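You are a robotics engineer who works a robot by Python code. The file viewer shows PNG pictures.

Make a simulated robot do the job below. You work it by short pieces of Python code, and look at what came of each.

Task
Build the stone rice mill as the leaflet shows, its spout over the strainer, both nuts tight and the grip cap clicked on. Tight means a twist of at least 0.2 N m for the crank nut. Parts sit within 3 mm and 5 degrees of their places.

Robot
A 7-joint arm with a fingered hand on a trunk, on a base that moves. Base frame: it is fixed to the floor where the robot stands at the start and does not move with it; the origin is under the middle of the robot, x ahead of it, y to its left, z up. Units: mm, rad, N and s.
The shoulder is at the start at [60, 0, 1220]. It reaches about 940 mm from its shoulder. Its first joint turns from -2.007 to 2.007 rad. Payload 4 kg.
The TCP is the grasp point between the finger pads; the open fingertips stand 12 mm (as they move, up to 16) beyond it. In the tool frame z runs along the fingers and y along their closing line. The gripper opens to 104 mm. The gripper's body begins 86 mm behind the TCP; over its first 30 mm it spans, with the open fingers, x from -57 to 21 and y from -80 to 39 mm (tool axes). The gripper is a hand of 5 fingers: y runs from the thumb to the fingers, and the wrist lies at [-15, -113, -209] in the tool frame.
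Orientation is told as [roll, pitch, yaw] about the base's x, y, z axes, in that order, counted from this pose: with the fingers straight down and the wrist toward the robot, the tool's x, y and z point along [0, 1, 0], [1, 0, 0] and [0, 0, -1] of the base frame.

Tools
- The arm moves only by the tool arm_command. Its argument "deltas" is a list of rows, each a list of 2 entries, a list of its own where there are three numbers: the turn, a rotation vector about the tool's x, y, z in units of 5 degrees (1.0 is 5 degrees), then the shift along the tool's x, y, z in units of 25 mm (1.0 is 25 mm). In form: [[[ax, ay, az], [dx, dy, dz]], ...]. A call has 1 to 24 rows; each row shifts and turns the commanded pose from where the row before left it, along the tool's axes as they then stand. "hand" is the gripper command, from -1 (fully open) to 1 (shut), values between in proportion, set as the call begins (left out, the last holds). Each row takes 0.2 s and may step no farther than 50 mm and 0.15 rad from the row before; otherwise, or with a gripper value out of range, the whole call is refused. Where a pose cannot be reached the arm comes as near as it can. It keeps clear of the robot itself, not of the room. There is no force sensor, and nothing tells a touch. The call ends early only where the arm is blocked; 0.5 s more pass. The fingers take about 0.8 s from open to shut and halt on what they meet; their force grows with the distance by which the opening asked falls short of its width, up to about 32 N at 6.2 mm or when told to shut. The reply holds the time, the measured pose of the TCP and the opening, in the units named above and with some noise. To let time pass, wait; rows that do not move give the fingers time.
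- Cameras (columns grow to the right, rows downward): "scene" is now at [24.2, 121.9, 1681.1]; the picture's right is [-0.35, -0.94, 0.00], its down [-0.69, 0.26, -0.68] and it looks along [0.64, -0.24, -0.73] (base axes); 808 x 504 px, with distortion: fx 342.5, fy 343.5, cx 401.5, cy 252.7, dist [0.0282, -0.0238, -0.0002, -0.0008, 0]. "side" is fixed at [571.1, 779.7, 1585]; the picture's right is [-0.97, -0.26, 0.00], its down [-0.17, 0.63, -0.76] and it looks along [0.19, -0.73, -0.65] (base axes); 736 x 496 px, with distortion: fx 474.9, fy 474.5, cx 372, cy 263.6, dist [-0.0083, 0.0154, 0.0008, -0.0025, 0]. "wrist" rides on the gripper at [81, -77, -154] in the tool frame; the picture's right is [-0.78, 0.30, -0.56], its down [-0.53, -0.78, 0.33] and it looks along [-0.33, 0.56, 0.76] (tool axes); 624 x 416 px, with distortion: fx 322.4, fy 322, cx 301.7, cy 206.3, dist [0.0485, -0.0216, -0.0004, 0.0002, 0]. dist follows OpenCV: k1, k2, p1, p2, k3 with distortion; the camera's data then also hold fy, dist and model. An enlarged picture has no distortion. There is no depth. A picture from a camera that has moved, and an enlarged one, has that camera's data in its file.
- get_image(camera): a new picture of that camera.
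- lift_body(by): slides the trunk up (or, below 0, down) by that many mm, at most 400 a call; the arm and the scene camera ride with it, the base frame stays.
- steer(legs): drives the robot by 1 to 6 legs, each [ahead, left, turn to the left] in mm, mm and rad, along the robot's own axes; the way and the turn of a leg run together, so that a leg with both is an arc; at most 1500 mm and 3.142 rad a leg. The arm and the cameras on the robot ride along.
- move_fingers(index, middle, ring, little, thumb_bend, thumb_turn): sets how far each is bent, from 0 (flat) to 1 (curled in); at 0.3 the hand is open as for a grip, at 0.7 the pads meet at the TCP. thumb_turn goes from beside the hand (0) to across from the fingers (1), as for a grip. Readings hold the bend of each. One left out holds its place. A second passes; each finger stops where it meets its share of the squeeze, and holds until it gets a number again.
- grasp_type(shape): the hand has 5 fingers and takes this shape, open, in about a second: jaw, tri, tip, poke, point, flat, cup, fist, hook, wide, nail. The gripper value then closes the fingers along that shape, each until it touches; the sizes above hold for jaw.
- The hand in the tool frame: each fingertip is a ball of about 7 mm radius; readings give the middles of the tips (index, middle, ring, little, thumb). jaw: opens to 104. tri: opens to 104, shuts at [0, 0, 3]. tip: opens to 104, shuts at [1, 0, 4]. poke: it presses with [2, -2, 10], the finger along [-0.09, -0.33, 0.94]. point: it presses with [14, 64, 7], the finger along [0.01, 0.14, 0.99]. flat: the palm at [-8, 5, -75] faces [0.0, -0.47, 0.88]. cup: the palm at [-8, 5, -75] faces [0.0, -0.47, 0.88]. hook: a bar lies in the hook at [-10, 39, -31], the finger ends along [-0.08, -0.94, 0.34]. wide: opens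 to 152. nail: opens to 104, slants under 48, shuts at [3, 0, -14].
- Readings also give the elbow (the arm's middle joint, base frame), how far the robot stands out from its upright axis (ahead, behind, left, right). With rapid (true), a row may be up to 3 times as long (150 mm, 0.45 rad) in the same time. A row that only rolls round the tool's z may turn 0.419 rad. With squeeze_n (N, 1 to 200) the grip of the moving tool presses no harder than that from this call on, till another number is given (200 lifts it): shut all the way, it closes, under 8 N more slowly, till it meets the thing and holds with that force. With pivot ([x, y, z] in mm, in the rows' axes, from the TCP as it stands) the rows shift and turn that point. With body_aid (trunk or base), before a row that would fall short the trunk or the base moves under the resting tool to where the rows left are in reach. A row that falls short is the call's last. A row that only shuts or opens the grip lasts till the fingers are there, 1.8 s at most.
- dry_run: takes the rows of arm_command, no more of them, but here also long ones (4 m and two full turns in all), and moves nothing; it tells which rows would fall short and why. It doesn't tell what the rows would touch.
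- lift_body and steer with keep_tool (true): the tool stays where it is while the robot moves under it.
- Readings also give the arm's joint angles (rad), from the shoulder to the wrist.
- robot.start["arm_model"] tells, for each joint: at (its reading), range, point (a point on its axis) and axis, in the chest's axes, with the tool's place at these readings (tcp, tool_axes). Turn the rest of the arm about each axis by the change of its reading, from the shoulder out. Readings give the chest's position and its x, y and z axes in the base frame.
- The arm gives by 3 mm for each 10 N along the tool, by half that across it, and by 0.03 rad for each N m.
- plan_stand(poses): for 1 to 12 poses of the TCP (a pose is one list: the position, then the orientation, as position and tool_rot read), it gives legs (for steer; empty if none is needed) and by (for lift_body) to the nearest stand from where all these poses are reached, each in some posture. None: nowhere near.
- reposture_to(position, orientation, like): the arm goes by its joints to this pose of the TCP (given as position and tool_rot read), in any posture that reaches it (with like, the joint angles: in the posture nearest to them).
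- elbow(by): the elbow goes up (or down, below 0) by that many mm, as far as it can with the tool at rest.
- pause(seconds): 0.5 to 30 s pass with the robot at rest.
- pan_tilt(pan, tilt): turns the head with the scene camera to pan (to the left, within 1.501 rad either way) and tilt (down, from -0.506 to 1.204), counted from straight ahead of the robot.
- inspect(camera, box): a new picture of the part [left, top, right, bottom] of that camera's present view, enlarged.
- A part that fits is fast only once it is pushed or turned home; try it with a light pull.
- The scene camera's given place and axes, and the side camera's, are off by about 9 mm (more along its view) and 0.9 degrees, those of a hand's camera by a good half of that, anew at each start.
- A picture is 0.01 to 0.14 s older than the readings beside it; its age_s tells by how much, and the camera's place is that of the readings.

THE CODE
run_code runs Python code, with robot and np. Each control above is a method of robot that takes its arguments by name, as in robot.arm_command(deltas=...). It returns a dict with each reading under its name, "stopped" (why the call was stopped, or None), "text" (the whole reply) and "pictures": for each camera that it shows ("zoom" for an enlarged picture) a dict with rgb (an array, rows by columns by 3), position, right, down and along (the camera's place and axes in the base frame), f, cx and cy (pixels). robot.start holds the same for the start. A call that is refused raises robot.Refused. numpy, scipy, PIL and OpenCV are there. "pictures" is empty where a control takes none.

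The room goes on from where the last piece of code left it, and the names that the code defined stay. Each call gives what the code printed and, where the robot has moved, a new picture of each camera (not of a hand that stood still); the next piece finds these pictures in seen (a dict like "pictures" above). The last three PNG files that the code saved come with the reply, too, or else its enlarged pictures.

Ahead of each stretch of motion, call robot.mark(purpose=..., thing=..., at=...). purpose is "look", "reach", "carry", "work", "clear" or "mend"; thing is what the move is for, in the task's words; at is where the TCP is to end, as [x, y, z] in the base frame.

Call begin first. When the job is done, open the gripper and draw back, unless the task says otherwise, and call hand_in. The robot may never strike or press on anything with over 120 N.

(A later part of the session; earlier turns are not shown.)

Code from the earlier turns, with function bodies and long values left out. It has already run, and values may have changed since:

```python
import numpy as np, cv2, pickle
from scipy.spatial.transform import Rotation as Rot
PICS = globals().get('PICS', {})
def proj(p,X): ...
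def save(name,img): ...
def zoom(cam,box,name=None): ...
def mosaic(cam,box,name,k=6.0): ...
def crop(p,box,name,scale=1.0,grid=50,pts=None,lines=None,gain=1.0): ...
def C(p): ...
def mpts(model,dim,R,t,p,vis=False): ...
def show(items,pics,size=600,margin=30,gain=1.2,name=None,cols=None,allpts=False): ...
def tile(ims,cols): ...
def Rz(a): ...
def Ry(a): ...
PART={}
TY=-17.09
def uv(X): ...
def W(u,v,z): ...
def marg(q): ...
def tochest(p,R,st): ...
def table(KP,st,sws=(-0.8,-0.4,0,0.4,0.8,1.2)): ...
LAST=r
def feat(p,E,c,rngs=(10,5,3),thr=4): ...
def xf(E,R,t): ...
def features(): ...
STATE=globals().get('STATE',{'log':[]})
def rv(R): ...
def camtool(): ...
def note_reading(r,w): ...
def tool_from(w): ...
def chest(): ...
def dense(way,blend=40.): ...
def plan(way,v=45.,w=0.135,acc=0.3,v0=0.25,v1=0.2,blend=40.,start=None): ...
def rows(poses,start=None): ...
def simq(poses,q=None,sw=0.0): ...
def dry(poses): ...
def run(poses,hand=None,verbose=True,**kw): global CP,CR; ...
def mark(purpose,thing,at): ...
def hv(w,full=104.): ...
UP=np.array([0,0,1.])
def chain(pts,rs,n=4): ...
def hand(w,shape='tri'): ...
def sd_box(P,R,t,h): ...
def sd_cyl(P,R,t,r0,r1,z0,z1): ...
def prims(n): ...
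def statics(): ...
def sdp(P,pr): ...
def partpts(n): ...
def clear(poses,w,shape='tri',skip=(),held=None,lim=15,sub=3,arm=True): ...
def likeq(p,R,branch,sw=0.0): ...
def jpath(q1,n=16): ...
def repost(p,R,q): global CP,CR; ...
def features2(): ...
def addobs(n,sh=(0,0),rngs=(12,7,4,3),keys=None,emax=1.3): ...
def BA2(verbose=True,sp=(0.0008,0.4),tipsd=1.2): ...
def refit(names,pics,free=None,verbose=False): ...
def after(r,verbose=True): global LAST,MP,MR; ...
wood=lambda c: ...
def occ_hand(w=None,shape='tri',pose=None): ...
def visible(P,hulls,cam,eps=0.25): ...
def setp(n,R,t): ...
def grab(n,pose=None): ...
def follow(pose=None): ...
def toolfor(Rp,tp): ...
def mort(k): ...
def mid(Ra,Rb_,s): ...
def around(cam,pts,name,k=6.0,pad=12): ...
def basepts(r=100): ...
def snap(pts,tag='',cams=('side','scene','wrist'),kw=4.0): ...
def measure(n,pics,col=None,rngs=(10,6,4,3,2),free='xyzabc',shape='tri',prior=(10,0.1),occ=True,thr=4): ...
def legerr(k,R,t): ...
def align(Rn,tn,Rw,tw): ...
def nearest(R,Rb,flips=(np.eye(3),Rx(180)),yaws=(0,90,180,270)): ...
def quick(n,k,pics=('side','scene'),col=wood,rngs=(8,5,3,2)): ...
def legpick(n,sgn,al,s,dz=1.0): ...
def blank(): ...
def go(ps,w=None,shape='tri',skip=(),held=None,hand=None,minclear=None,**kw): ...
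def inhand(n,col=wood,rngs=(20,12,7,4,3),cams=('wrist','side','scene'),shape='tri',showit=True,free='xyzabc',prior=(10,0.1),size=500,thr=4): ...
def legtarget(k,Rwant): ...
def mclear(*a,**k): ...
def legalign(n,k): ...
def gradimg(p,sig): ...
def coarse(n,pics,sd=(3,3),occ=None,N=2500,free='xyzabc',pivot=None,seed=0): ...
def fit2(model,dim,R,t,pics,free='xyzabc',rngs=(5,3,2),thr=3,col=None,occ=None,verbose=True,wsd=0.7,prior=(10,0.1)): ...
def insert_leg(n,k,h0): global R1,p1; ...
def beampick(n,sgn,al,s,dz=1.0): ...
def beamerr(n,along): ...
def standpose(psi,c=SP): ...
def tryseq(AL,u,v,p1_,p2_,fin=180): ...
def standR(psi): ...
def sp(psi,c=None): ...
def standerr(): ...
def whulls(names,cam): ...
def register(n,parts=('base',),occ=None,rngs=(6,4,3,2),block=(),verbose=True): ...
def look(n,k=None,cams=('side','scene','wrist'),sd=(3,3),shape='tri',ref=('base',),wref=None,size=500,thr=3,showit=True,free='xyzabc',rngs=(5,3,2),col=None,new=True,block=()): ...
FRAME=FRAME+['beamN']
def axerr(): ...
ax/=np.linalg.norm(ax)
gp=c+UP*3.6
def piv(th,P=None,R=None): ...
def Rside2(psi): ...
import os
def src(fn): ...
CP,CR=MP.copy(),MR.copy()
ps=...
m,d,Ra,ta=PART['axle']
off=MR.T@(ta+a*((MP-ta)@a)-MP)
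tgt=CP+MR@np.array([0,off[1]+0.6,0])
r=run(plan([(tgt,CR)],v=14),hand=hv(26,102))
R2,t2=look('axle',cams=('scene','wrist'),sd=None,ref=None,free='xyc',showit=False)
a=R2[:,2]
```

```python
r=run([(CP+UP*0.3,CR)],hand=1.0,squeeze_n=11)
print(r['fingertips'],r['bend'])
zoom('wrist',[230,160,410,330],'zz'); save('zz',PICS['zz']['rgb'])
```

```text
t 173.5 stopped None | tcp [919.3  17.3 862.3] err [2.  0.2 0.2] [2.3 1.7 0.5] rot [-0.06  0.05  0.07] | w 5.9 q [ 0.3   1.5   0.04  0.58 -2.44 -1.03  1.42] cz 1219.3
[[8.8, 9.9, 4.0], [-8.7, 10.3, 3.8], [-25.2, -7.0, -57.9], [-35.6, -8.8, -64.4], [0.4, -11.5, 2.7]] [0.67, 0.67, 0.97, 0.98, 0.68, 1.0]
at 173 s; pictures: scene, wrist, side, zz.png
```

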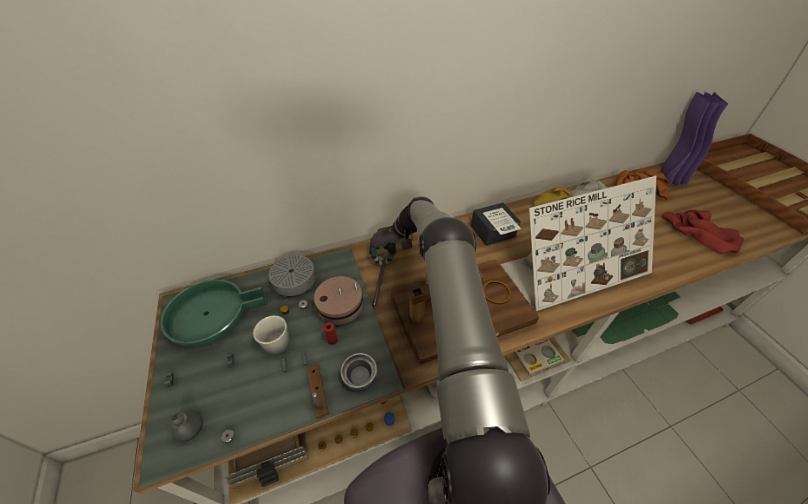

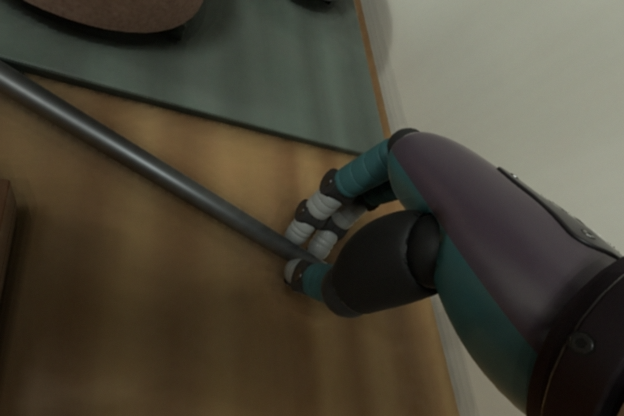

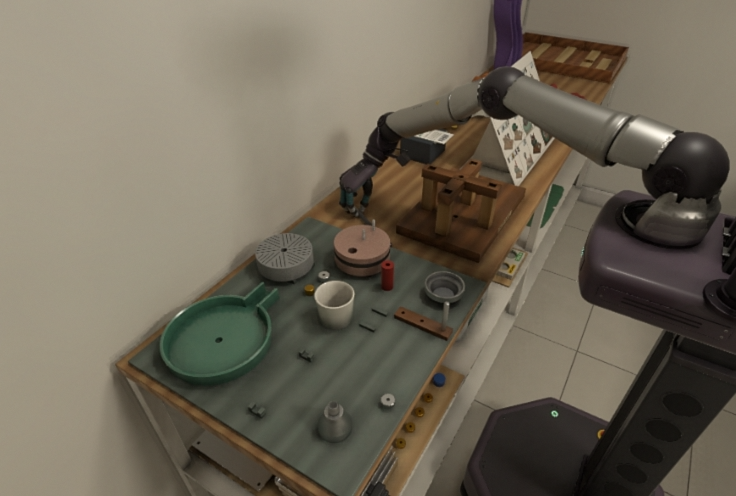

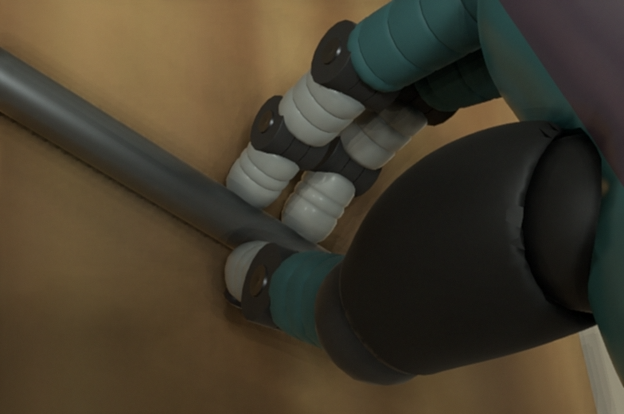

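```python
def inhand_axle():
    m,d,R,t=PART['axle']; a=R[:,2]*np.sign(R[:,2]@MR[:,0]); q=MR.T@(t+a*((MP-t)@a)-MP)
    print('in tool: dir',(MR.T@a).round(3),'nearest pt',q.round(1),'low end at x',round(float((t-MP)@a+104.2),1)); return a,q
R2,t2=look('axle',cams=('scene','side','wrist'),sd=None,ref=FRAME,free='xyc',showit=True)
a,q=inhand_axle()
print(uv(t2),uv(t2+a*104.2))
```

```text
fit2 [861.5  49.4 856.6] [(86, 0.3), (68, 0.4), (17, 0.19)] cam shifts [[2.3, -0.3, -2.6], [-1.6, 2.3, 2.2], [-0.4, -0.7, -0.4]]
in tool: dir [ 1.   -0.01  0.  ] nearest pt [0.  1.  5.7] low end at x 170.3
[861.53  49.44 856.56] [769.69  98.68 856.56]
at 173 s; pictures: c538688.png
```

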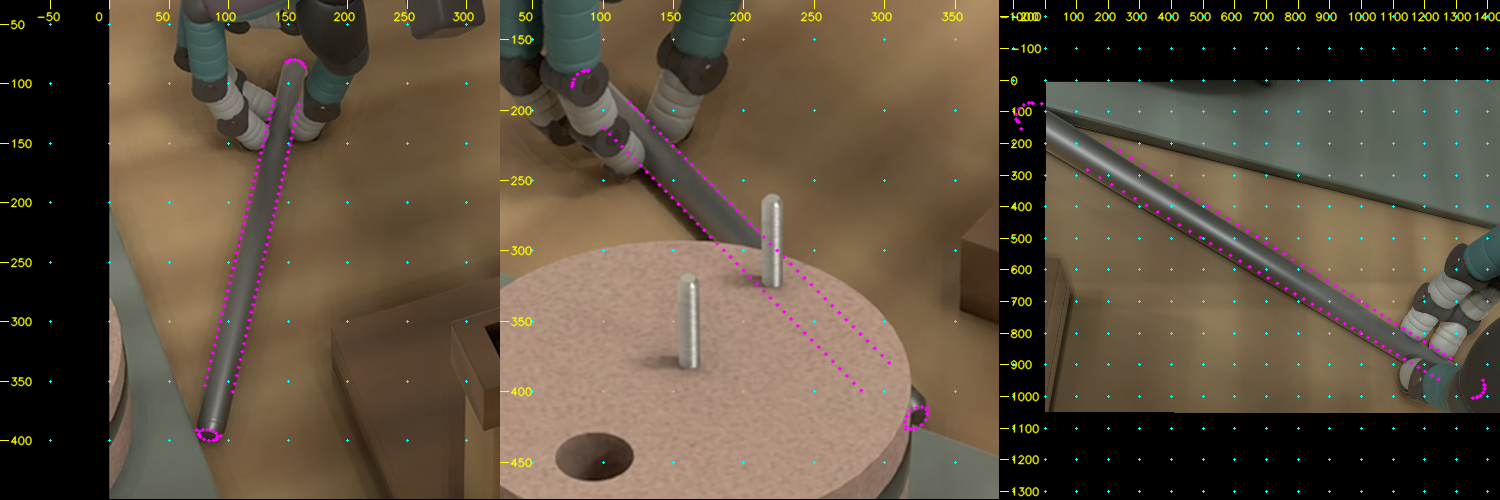

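```python
setp('axle',PART['axle'][2],PART['axle'][3]+MR@np.array([0,-1.2,0])); grab('axle')
P0,R0_=CP.copy(),CR.copy(); dM=MP-CP
def piv2(th):
    p,R=piv(th,P0+dM,R0_); s=min(1,th/20); return p-dM-ax*12*s+UP*(1.0*min(1,th/60)),R
way=[piv2(t)+(0,) for t in np.arange(2,81,2)]
ps=plan(way,v=22,w=0.11,blend=0); print(len(ps)); print(dry(ps)[:60])
clear(ps,12,held=('axle',(MP,MR)))
mark('mend','axle',ps[-1][0])
r=go(ps)
print(r['fingertips'],r['bend'])
follow(); R2,t2=look('axle',sd=(2,2),ref=FRAME); a,q=inhand_axle(); print('tip',uv(t2+a*104.2))
```

```text
15
every row is in reach
fingertips at the last pose, as now be
clear: table/HELD -1.0@6, mat/HELD -0.7@1, table/middle 8.0@0, table/thumb 8.2@0, table/index 8.2@0 of 15
t 177.6 stopped None | tcp [ 800.3   82.4 1021.9] err [0.7 0.7 0.5] [0.8 1.9 0.2] rot [-0.27  0.17  0.12] | w 0.0 q [-0.08  0.95 -0.13  2.09 -0.15 -1.35 -1.35] cz 1217.4
[[9.3, 3.9, 4.1], [-9.1, 2.9, 3.5], [-24.7, -5.8, -64.8], [-35.1, -5.6, -69.9], [-0.5, -2.1, 3.6]] [0.7, 0.71, 1.0, 1.0, 0.7, 1.0]
coarse [ 2.7  0.5 -2.9] [ 1.7  0.3 -0.5] score 0.162
fit2 [799.4  84.1 952.5] [(14, 0.22), (0, None), (13, 0.3)] cam shifts [[-0.2, 0.3, 0.2], [-0.0, 0.0, 0.0], [-0.0, 0.0, 0.0]]
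in tool: dir [ 1.    0.01 -0.04] nearest pt [ 0.6  0.5 13.4] low end at x 172.3
tip [779.99  95.61 850.8 ]
at 189 s; pictures: scene, wrist, side, c539487.png
```

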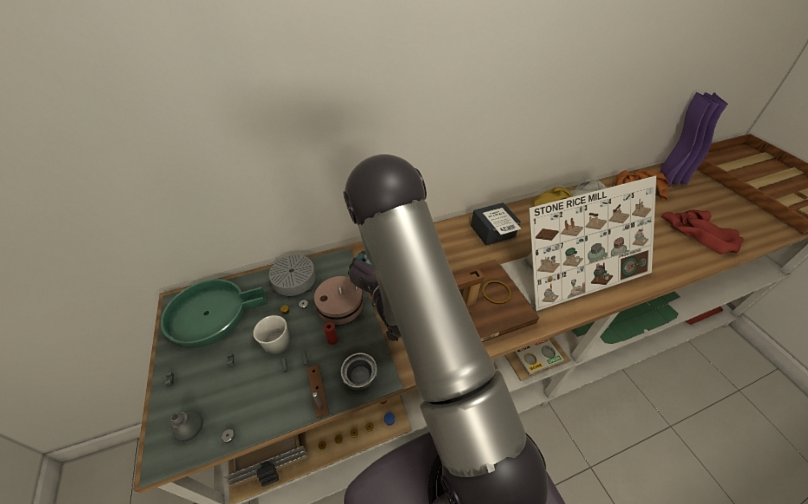

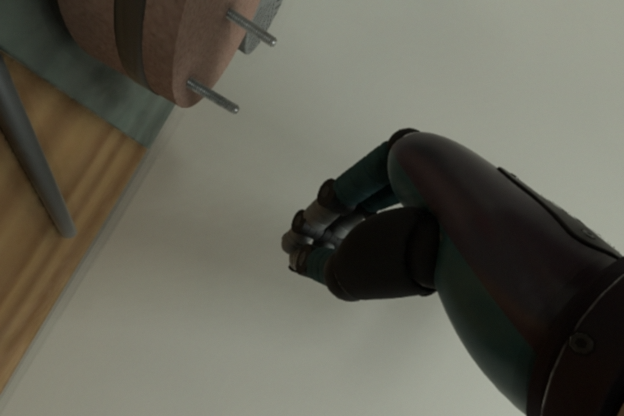

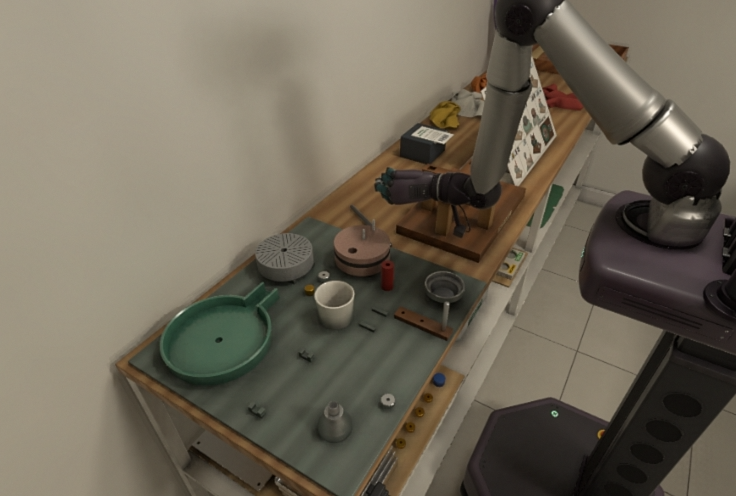

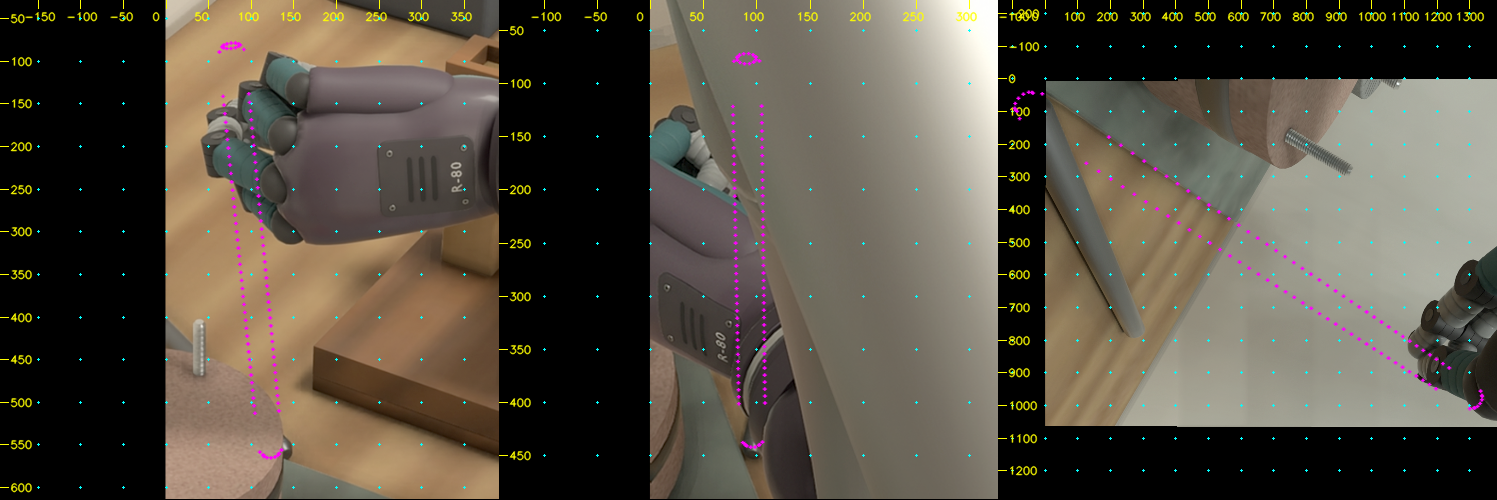

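```python
STATE['held']=None
Rax=Rz(TY-28.8)@Ry(90); setp('axle',Rax,W(861.5,49,856.6))
mosaic('side',[320,180,420,280],'sA'); mosaic('wrist',[0,0,200,300],'wA',k=3); mosaic('scene',[340,220,440,340],'hA')
show([PART['axle']],['sA','wA','hA'],520,name='ax_now',margin=60,gain=1.4)
```

```text
at 194 s; pictures: ax_now.png
```

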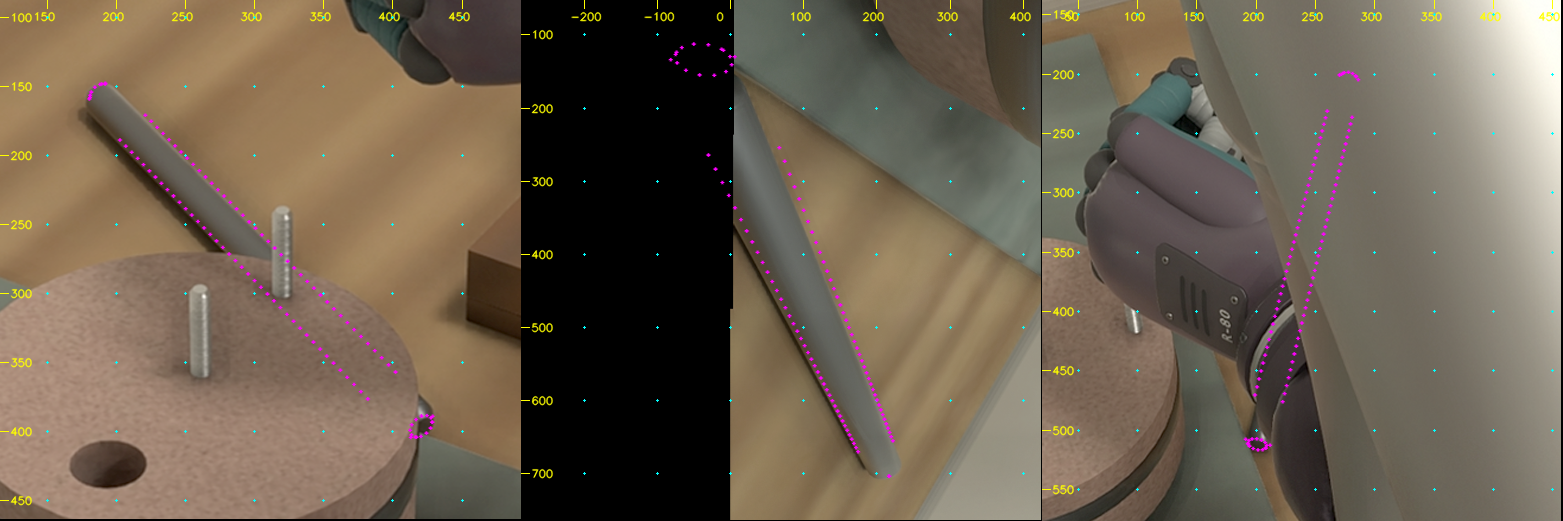

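```python
d_,R2,t2=fit2(*PART['axle'],['sA','wA','hA'],'xyc',occ=occ_hand()); setp('axle',R2,t2)
a=R2[:,2]*np.sign(R2[:,2]@ax); ax=a.copy(); ax[2]=0; ax/=np.linalg.norm(ax); print(uv(ax),uv(t2))
mark('mend','axle',gp)
r=robot.grasp_type(shape='nail'); after(r); print(r['fingertips'])
gR=np.c_[ax,np.cross(-UP,ax),-UP]
gp=t2-ax*(104.2-36)-gR@np.array([2.5,0,0]); gp[2]=872
ERRA=W(2.2,0.1,0)
pm=(CP+gp)/2+UP*35+W(15,-8,0)
ps=plan([(pm,mid(CR,gR,0.55),80),(gp-ERRA+UP*30,gR,25),(gp-ERRA,gR)]); print(len(ps)); clear(ps,60,'nail',skip=('axle',))
r=go(ps,hand=hv(23,104),squeeze_n=200)
print(r['fingertips'],r['bend'])
R2,t2=look('axle',cams=('scene','side','wrist'),sd=None,ref=FRAME,free='xyc',shape='nail',showit=False); a,q=inhand_axle()
zoom('wrist',[230,150,410,320],'zz'); save('zz',PICS['zz']['rgb'])
save('zs',PICS['s1']['rgb']); save('zh',PICS['h1']['rgb'])
```

```text
fit2 [861.5  49.6 856.6] [(88, 0.27), (74, 0.14), (6, 0.38)] cam shifts [[-1.2, 1.7, 1.6], [3.4, 0.8, -0.8], [1.3, -0.4, -1.6]]
[-0.88  0.47  0.  ] [861.51  49.56 856.6 ]
t 195.4 stopped None | tcp [ 800.2   82.6 1022.1] err [0.6 0.9 0.7] [0.6 2.4 0.3] rot [-0.24  0.19  0.13] | w 92.1 q [-0.08  0.95 -0.13  2.09 -0.15 -1.35 -1.35] cz 1217.4
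[[2.0, 56.2, 3.4], [-9.0, -4.1, -47.4], [-24.6, -6.3, -59.6], [-35.8, -8.5, -64.4], [0.3, -55.4, 3.2]]
13
clear: table/thumb 10.0@12, table/index 10.4@12 of 13
t 200.0 stopped None | tcp [921.7  16.9 870.7] err [ 0.1  0.9 -1.3] [ 0.9  1.  -0.2] rot [-0.15 -0.32  0.37] | w 22.7 q [ 0.23  1.5  -0.21  0.57 -2.17 -1.1   1.37] cz 1219.4
[[3.4, 18.4, -13.7], [-9.0, -4.1, -47.4], [-25.2, -6.9, -55.2], [-36.0, -7.9, -62.7], [1.9, -18.8, -15.1]] [0.72, 0.93, 0.95, 0.96, 0.5, 1.0]
fit2 [861.5  49.2 856.6] [(103, 0.17), (78, 0.55), (74, 0.3)] cam shifts [[1.8, -0.3, -2.0], [-1.2, 1.3, 1.4], [0.3, 0.6, 1.1]]
in tool: dir [ 1.    0.01 -0.01] nearest pt [ 0.1 -0.1 14.1] low end at x 172.5
at 200 s; pictures: scene, wrist, side, zz.png, zs.png, zh.png
```

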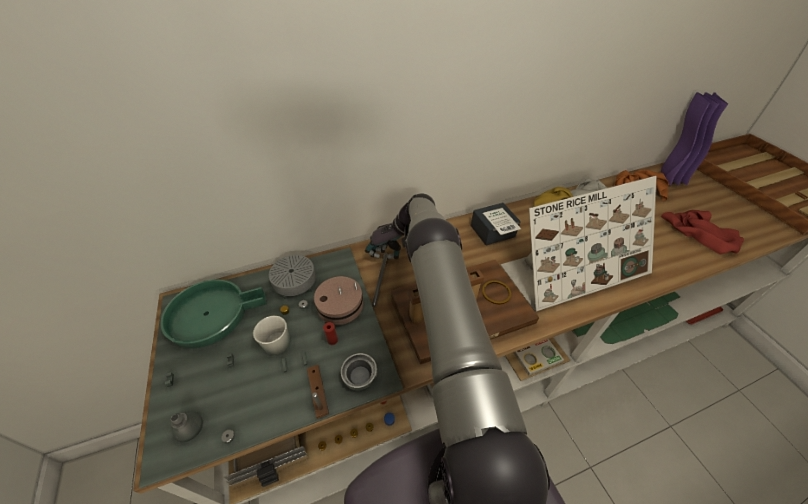

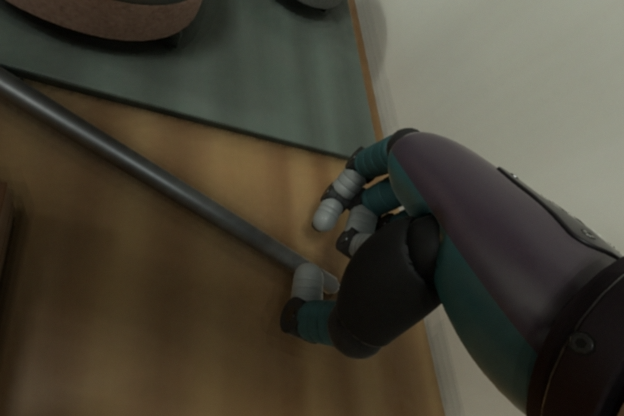

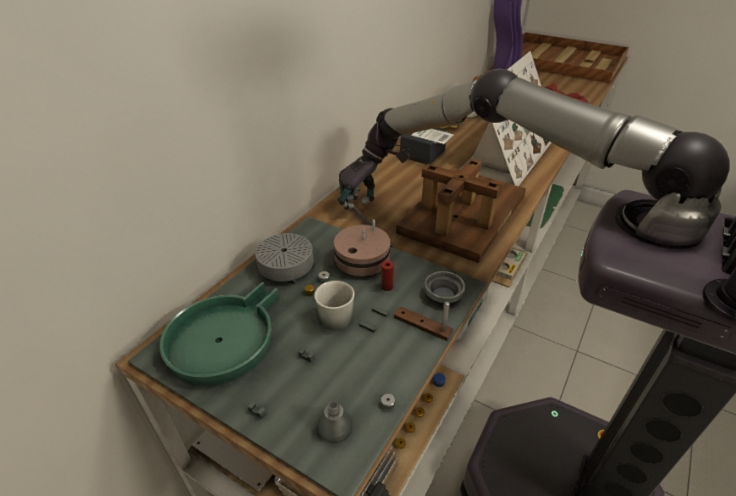

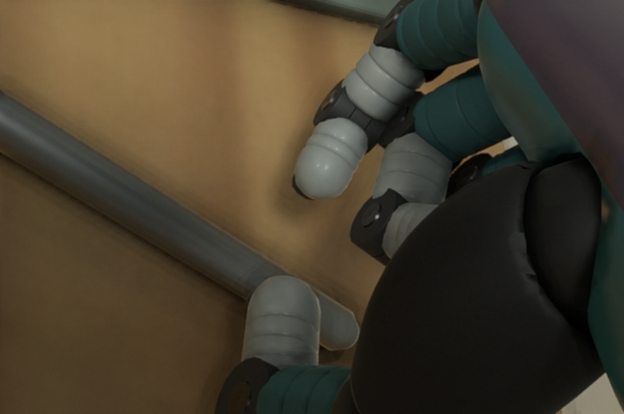

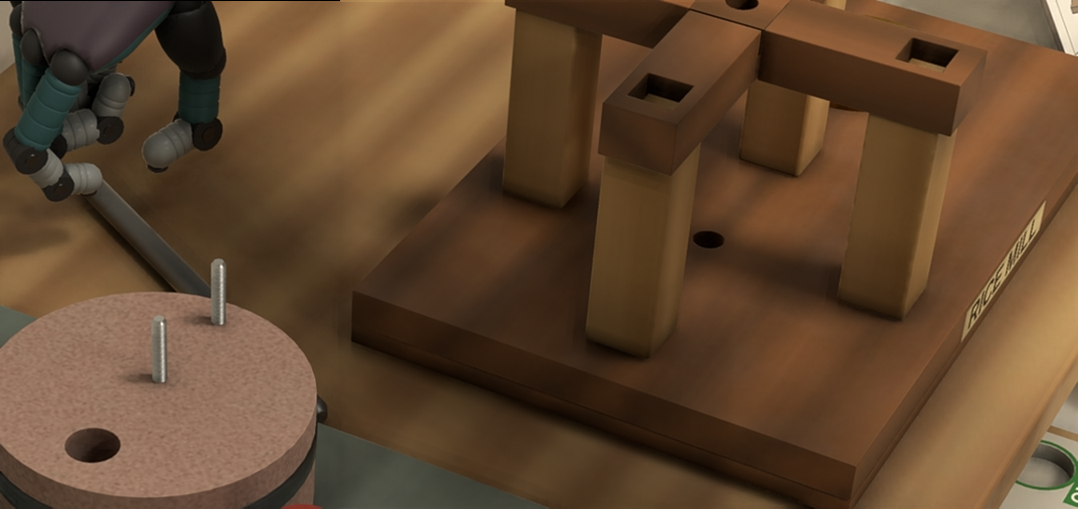

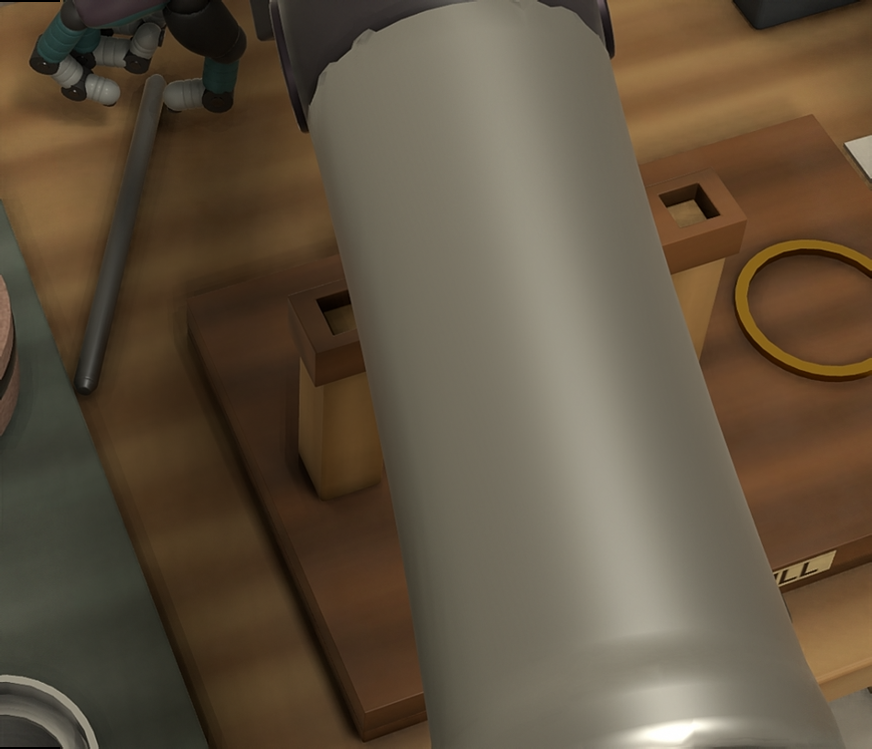

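```python
tgt=CP.copy(); tgt[2]-=MP[2]-843.8
r=go(plan([(tgt,CR)],v=12))
print(r['fingertips'],r['bend'])
zoom('wrist',[240,170,400,310],'z0')
r=run([(CP,CR)],hand=1.0,squeeze_n=6)
print(r['fingertips'],r['bend'])
zoom('wrist',[240,170,400,310],'zz')
q_=proj(C(dict(seen['scene'],cam='scene')) if False else C('h1'),MP)
around('scene',MP+np.array([[40,40,30],[-40,-40,-5]]),'hz',6.0); around('side',MP+np.array([[40,40,30],[-40,-40,-5]]),'sz',6.0)
save('zz',tile([PICS['z0']['rgb'],PICS['zz']['rgb']],2)); save('zs',tile([cv2.resize(PICS[k]['rgb'],None,fx=2,fy=2,interpolation=cv2.INTER_CUBIC) for k in('hz','sz')],2))
```

```text
t 201.5 stopped None | tcp [922.7  15.  845.7] err [ 1.1 -1.1  0.6] [ 1.1  0.5 -0. ] rot [-0.25 -0.3   0.13] | w 22.7 q [ 0.24  1.57 -0.22  0.5  -2.16 -1.1   1.37] cz 1219.4
[[3.4, 18.4, -13.7], [-9.0, -4.1, -47.4], [-25.2, -6.9, -55.2], [-36.0, -7.9, -62.7], [1.9, -18.8, -15.1]] [0.72, 0.93, 0.95, 0.96, 0.5, 1.0]
t 203.2 stopped None | tcp [922.3  15.7 845.5] err [ 0.7 -0.3  0.4] [0.8 0.  1.8] rot [-0.26 -0.22  0.21] | w 6.8 q [ 0.24  1.57 -0.22  0.5  -2.16 -1.1   1.37] cz 1219.4
[[3.8, 9.1, -13.6], [-9.2, -4.3, -53.5], [-23.8, -6.6, -60.9], [-36.2, -9.2, -66.7], [3.2, -13.3, -15.0]] [0.75, 0.97, 0.99, 1.0, 0.5, 1.0]
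at 203 s; pictures: scene, wrist, side, zz.png
```

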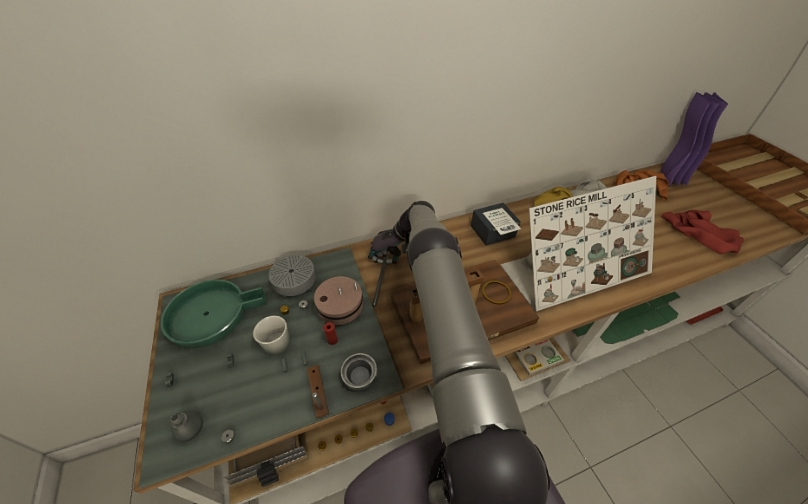

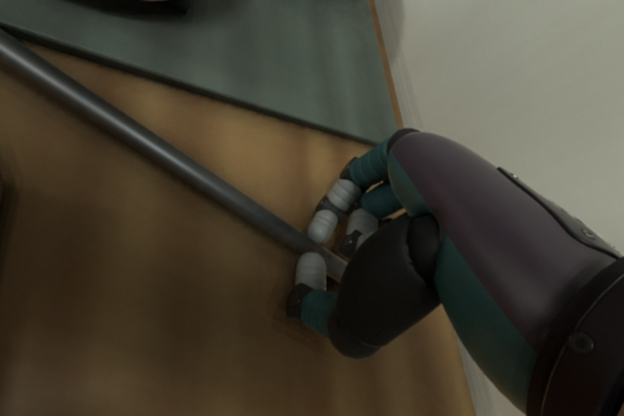

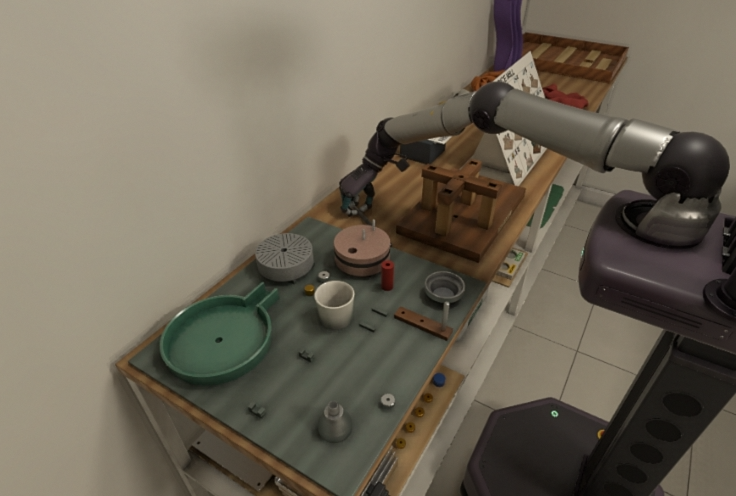

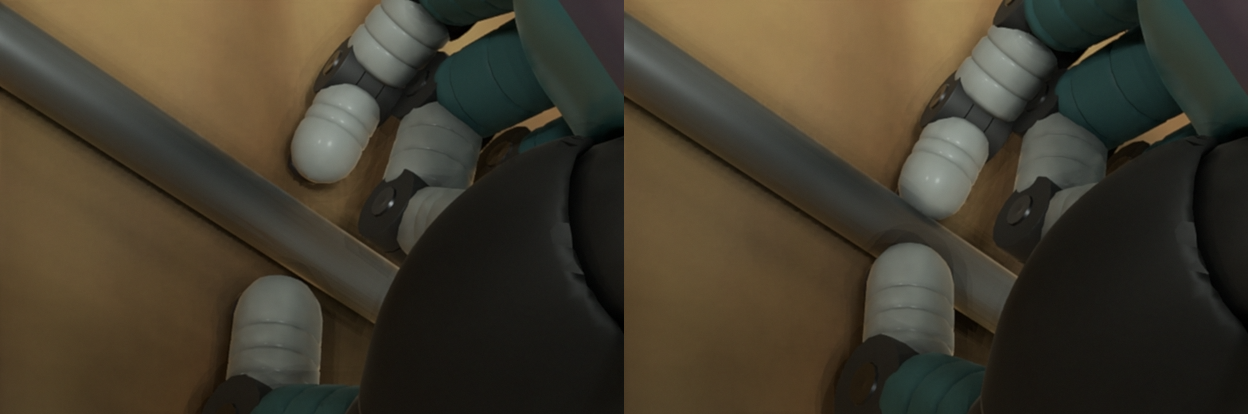

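View zs.png

```text
The path zs.png is not an absolute path, it should start with `/`. Maybe you meant /zs.png?
```

```python
print(os.getcwd())
R2,t2=look('axle',cams=('scene','side','wrist'),sd=None,ref=FRAME,free='xyzc',shape='nail',showit=False); a,q=inhand_axle()
tips=np.array(LAST['fingertips'])[[0,4]]@MR.T+MP
ims=[]
for k in ('hz','sz','zz'):
    p=C(k); c=proj(p,tips).mean(0); s=p['f']/np.linalg.norm(MP-p['position']); h=38*s; box=np.round([c[0]-h,c[1]-h,c[0]+h,c[1]+h]); sc=520/(2*h)
    im=crop(p,box,None,sc,1000,gain=1.5)
    for T_ in tips:
        u=(proj(p,T_)[0]-box[:2])*sc; cv2.circle(im,tuple(int(x) for x in u),int(7*p['f']/((T_-p['position'])@p['along'])*sc),(0,255,0),1,cv2.LINE_AA)
    P,T,v=mpts(*PART['axle'],p,True)
    for u in (proj(p,P)-box[:2])*sc:
        if abs(u).max()<2000: cv2.circle(im,tuple(int(x) for x in u),1,(255,0,255),-1)
    ims.append(im)
save('tipchk',tile(ims,3))
```

```text
/workdir/runs/start0
fit2 [860.9  48.4 855.9] [(89, 0.34), (77, 0.39), (30, 0.24)] cam shifts [[1.3, -0.1, -1.4], [-1.8, 2.7, 2.3], [-0.4, -0.7, -0.4]]
in tool: dir [ 1.    0.02 -0.01] nearest pt [ -0.   -1.2 -10.4] low end at x 173.8
at 203 s; pictures: tipchk.png
```

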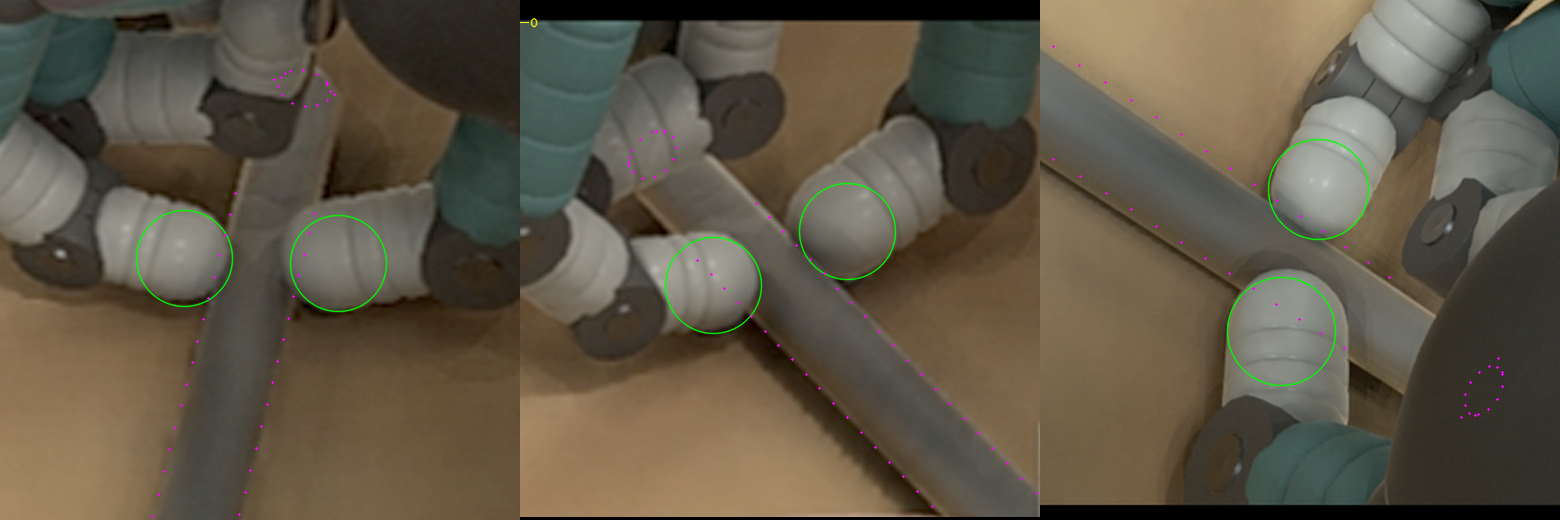

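```python
tgt=CP-UP*3.5+MR@np.array([0,0.5,0])
r=go([(CP,CR),(CP+(tgt-CP)*0.5,CR),(tgt,CR)],hand=hv(23,104))
print(r['fingertips'],r['bend'])
r=run([(CP,CR)],hand=1.0,squeeze_n=6)
print(r['fingertips'],r['bend'])
def tipchk(name='tipchk',fing=(0,4),part='axle',h0=38):
    box=MP+np.array([[45,45,35],[-45,-45,-15]]); around('scene',box,'hz',6.0); around('side',box,'sz',6.0); zoom('wrist',[220,150,400,320],'zz')
    tips=np.array(LAST['fingertips'])[list(fing)]@MR.T+MP; ims=[]
    for k in ('hz','sz','zz'):
        p=C(k); c=proj(p,tips).mean(0); s=p['f']/np.linalg.norm(MP-p['position']); h=h0*s; box=np.round([c[0]-h,c[1]-h,c[0]+h,c[1]+h]); sc=520/(2*h)
        im=crop(p,box,None,sc,1000,gain=1.5)
        for T_ in tips:
            u=(proj(p,T_)[0]-box[:2])*sc; cv2.circle(im,tuple(int(x) for x in u),int(7*p['f']/((T_-p['position'])@p['along'])*sc),(0,255,0),1,cv2.LINE_AA)
        if part:
            P,T,v=mpts(*PART[part],p,True)
            for u in (proj(p,P[v])-box[:2])*sc:
                if abs(u).max()<2000: cv2.circle(im,tuple(int(x) for x in u),1,(255,0,255),-1)
        ims.append(im)
    save(name,tile(ims,3))
R2,t2=look('axle',cams=('scene','side','wrist'),sd=None,ref=FRAME,free='xyzabc',shape='nail',showit=False); a,q=inhand_axle()
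tipchk()
```

```text
t 204.8 stopped None | tcp [922.2  17.8 842.6] err [0.3 1.3 1. ] [1.  1.1 2. ] rot [-0.12 -0.31  0.12] | w 23.1 q [ 0.23  1.58 -0.22  0.49 -2.16 -1.1   1.37] cz 1219.5
[[3.3, 18.1, -14.4], [-9.3, -4.0, -46.8], [-25.1, -7.9, -55.1], [-37.1, -9.3, -62.2], [2.8, -20.2, -15.0]] [0.72, 0.93, 0.95, 0.96, 0.5, 1.0]
t 205.7 stopped None | tcp [924.7  17.1 842.7] err [2.8 0.6 1.1] [2.4 2.8 1.2] rot [-0.04 -0.4   0.07] | w 13.5 q [ 0.23  1.58 -0.22  0.48 -2.16 -1.1   1.37] cz 1219.4
[[3.7, 10.4, -13.6], [-9.3, -4.0, -46.8], [-25.1, -7.9, -55.1], [-37.1, -9.3, -62.2], [2.6, -18.5, -15.1]] [0.75, 0.93, 0.95, 0.96, 0.5, 1.0]
fit2 [861.8  49.  855.3] [(91, 0.36), (74, 0.4), (75, 0.08)] cam shifts [[1.8, -0.6, -2.3], [-0.7, 1.1, 0.9], [0.5, 0.9, -0.5]]
in tool: dir [ 1.    0.01 -0.  ] nearest pt [ -0.   -1.9 -12.8] low end at x 174.7
at 206 s; pictures: scene, wrist, side, tipchk.png
```

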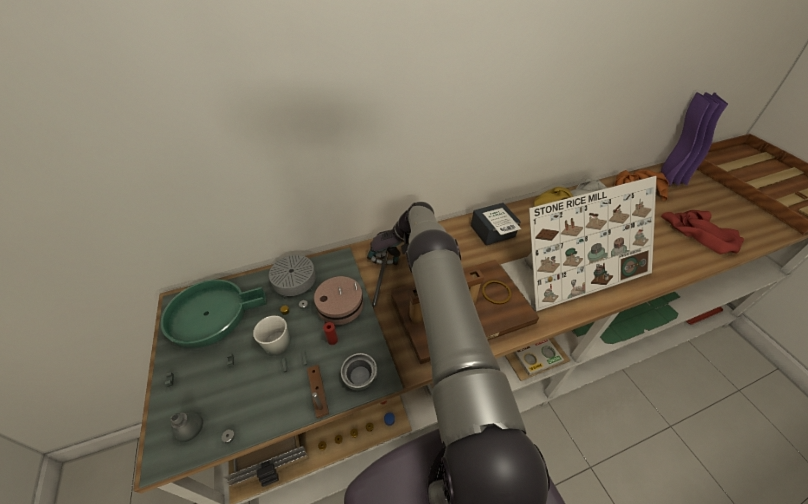

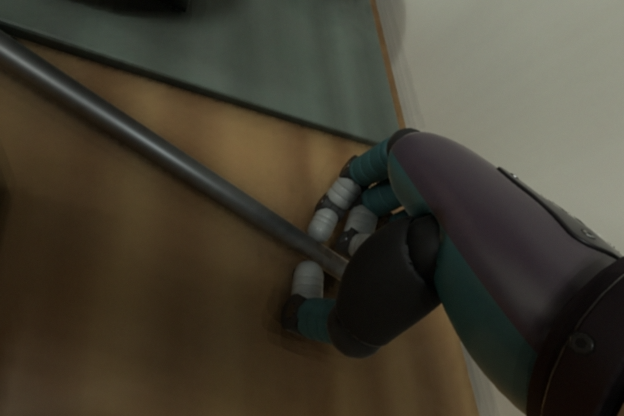

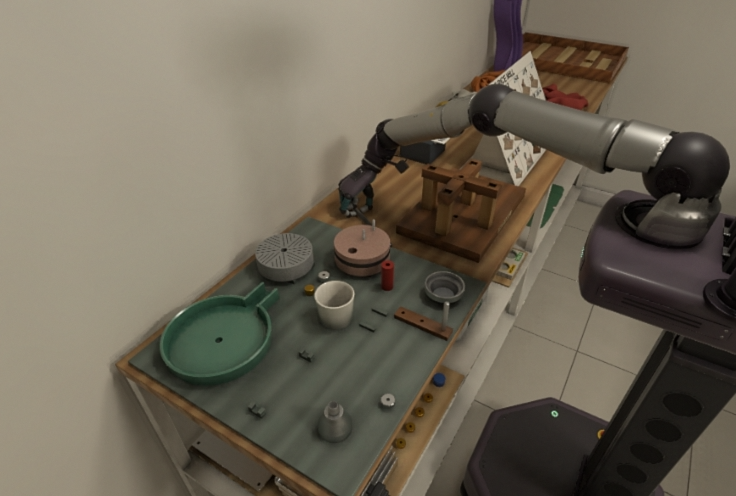

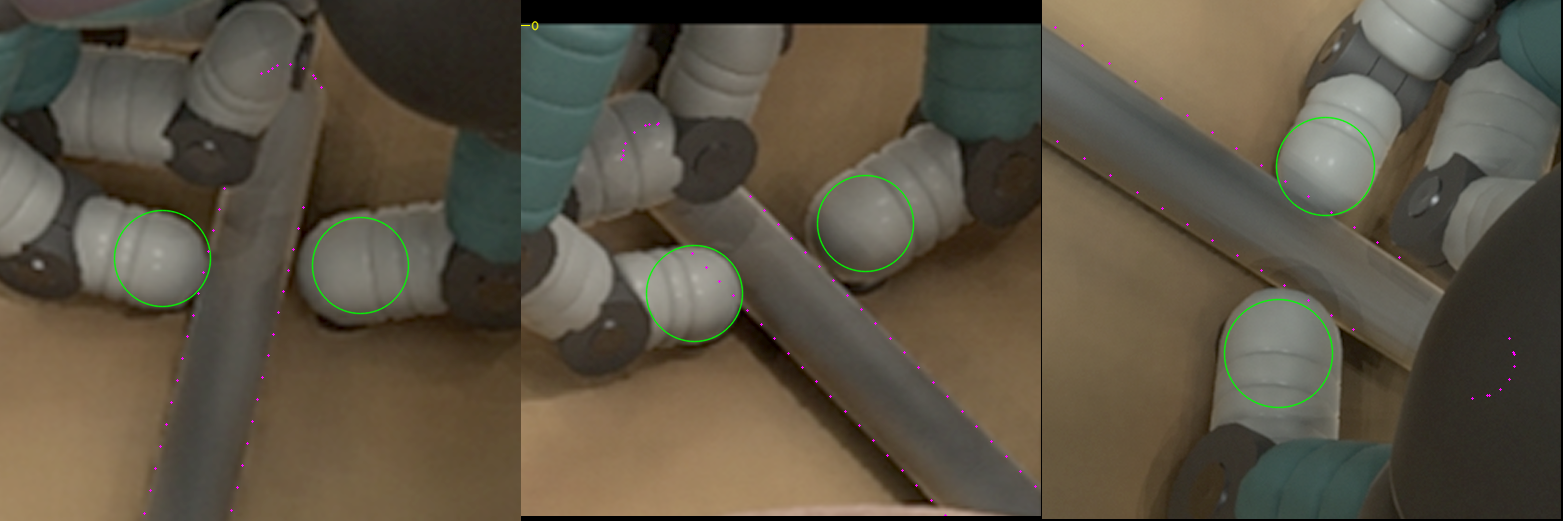

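```python
r=run([(CP+UP*0.3,CR)],hand=1.0,squeeze_n=10)
print(r['fingertips'],r['bend'])
R2,t2=look('axle',cams=('scene','side','wrist'),sd=None,ref=FRAME,free='xyzabc',shape='nail',showit=False); a,q=inhand_axle()
tipchk()
```

```text
t 206.6 stopped None | tcp [922.3  17.2 843.2] err [0.4 0.8 1.3] [1.4 0.6 0.7] rot [-0.13 -0.28  0.24] | w 6.9 q [ 0.23  1.58 -0.22  0.49 -2.16 -1.1   1.37] cz 1219.8
[[3.6, 8.0, -14.0], [-7.5, -3.7, -52.5], [-25.4, -7.6, -59.8], [-35.8, -8.2, -66.1], [2.0, -12.7, -15.5]] [0.75, 0.96, 0.98, 1.0, 0.5, 1.0]
fit2 [861.2  48.4 855.3] [(88, 0.25), (72, 0.29), (73, 0.1)] cam shifts [[0.8, -0.2, -0.9], [-0.9, 1.4, 1.1], [0.4, 0.6, -0.8]]
in tool: dir [ 1.    0.01 -0.  ] nearest pt [  0.   -2.  -12.5] low end at x 172.7
at 207 s; pictures: scene, wrist, side, tipchk.png
```

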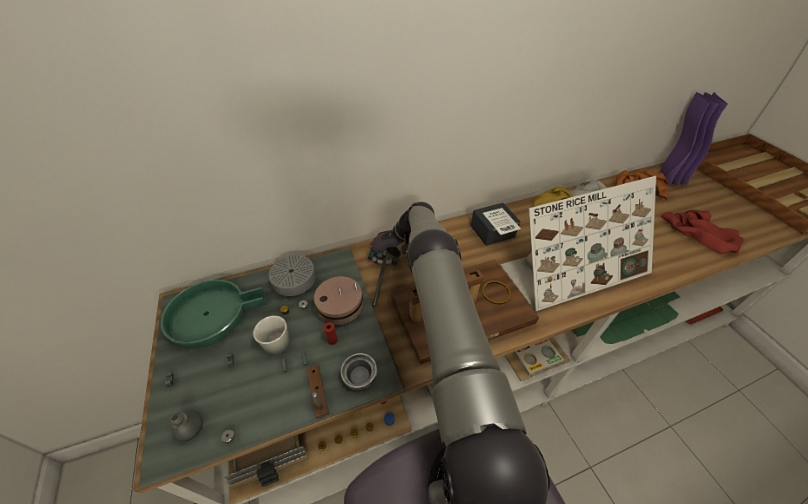

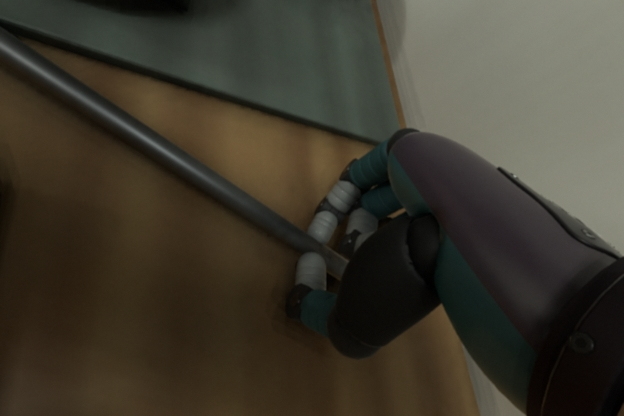

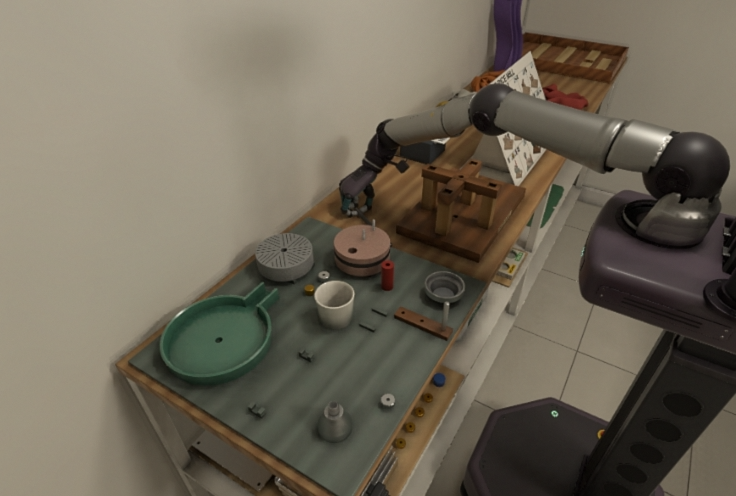

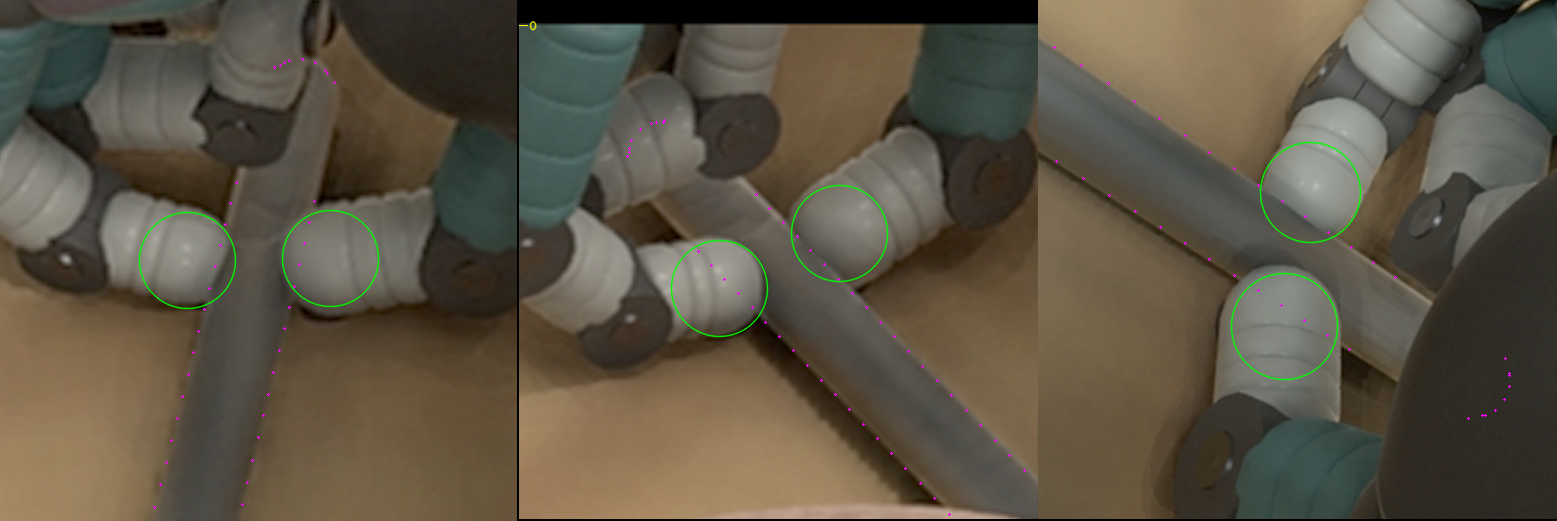

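```python
grab('axle'); m,d,Ra,ta=PART['axle']; a=Ra[:,2]*np.sign(Ra[:,2]@ax)
B0=ta+a*104.2; TZ=ta[2]-5.9; hx=np.cross(UP,-ax); hx=hx*np.sign((Rot.from_rotvec(hx*0.1).as_matrix()@(-ax))[2])
P0,R0_=CP+UP*1.0,CR.copy(); dM=MP-P0
def piv2(th):
    D=Rot.from_rotvec(hx*np.radians(th)).as_matrix(); c_=np.cos(np.radians(th)); s_=np.sin(np.radians(th))
    B=np.r_[B0[:2],TZ+max(5.9*c_-3*s_,4*c_)]; s=np.clip((th-4)/20,0,1)
    return B+D@(P0+dM-B0)-dM-ax*12*s+UP*(1.0*min(1,th/60)),D@R0_
ps=[piv2(t) for t in (1.5,4,6.7,9.4,12)]
r=go(ps)
print(r['fingertips'],r['bend'])
follow(); R2,t2=look('axle',cams=('scene','side','wrist'),sd=None,ref=FRAME,shape='nail',showit=False); a,q=inhand_axle(); print('tip',uv(t2+a*104.2))
tipchk()
```

```text
t 208.3 stopped None | tcp [926.8  16.4 876.4] err [ 1.9  1.6 -2.6] [ 1.4  1.7 -2.1] rot [ 0.12 -0.07  0.16] | w 4.7 q [ 0.22  1.35 -0.12  0.88 -2.1  -0.82  1.07] cz 1220.5
[[5.3, 7.6, -12.6], [-8.1, -1.5, -59.2], [-25.4, -4.6, -65.5], [-37.2, -6.2, -71.4], [2.9, -13.1, -14.9]] [0.75, 1.0, 1.0, 1.0, 0.5, 1.0]
fit2 [865.1  47.  874.6] [(62, 0.65), (60, 0.49), (17, 0.47)] cam shifts [[-0.1, 0.1, 0.1], [-0.5, 0.8, 0.6], [-0.2, -0.2, 0.1]]
in tool: dir [ 1.    0.02 -0.01] nearest pt [ -0.1  -3.6 -11.6] low end at x 172.0
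tip [775.98  97.05 854.37]
at 208 s; pictures: scene, wrist, side, tipchk.png
```

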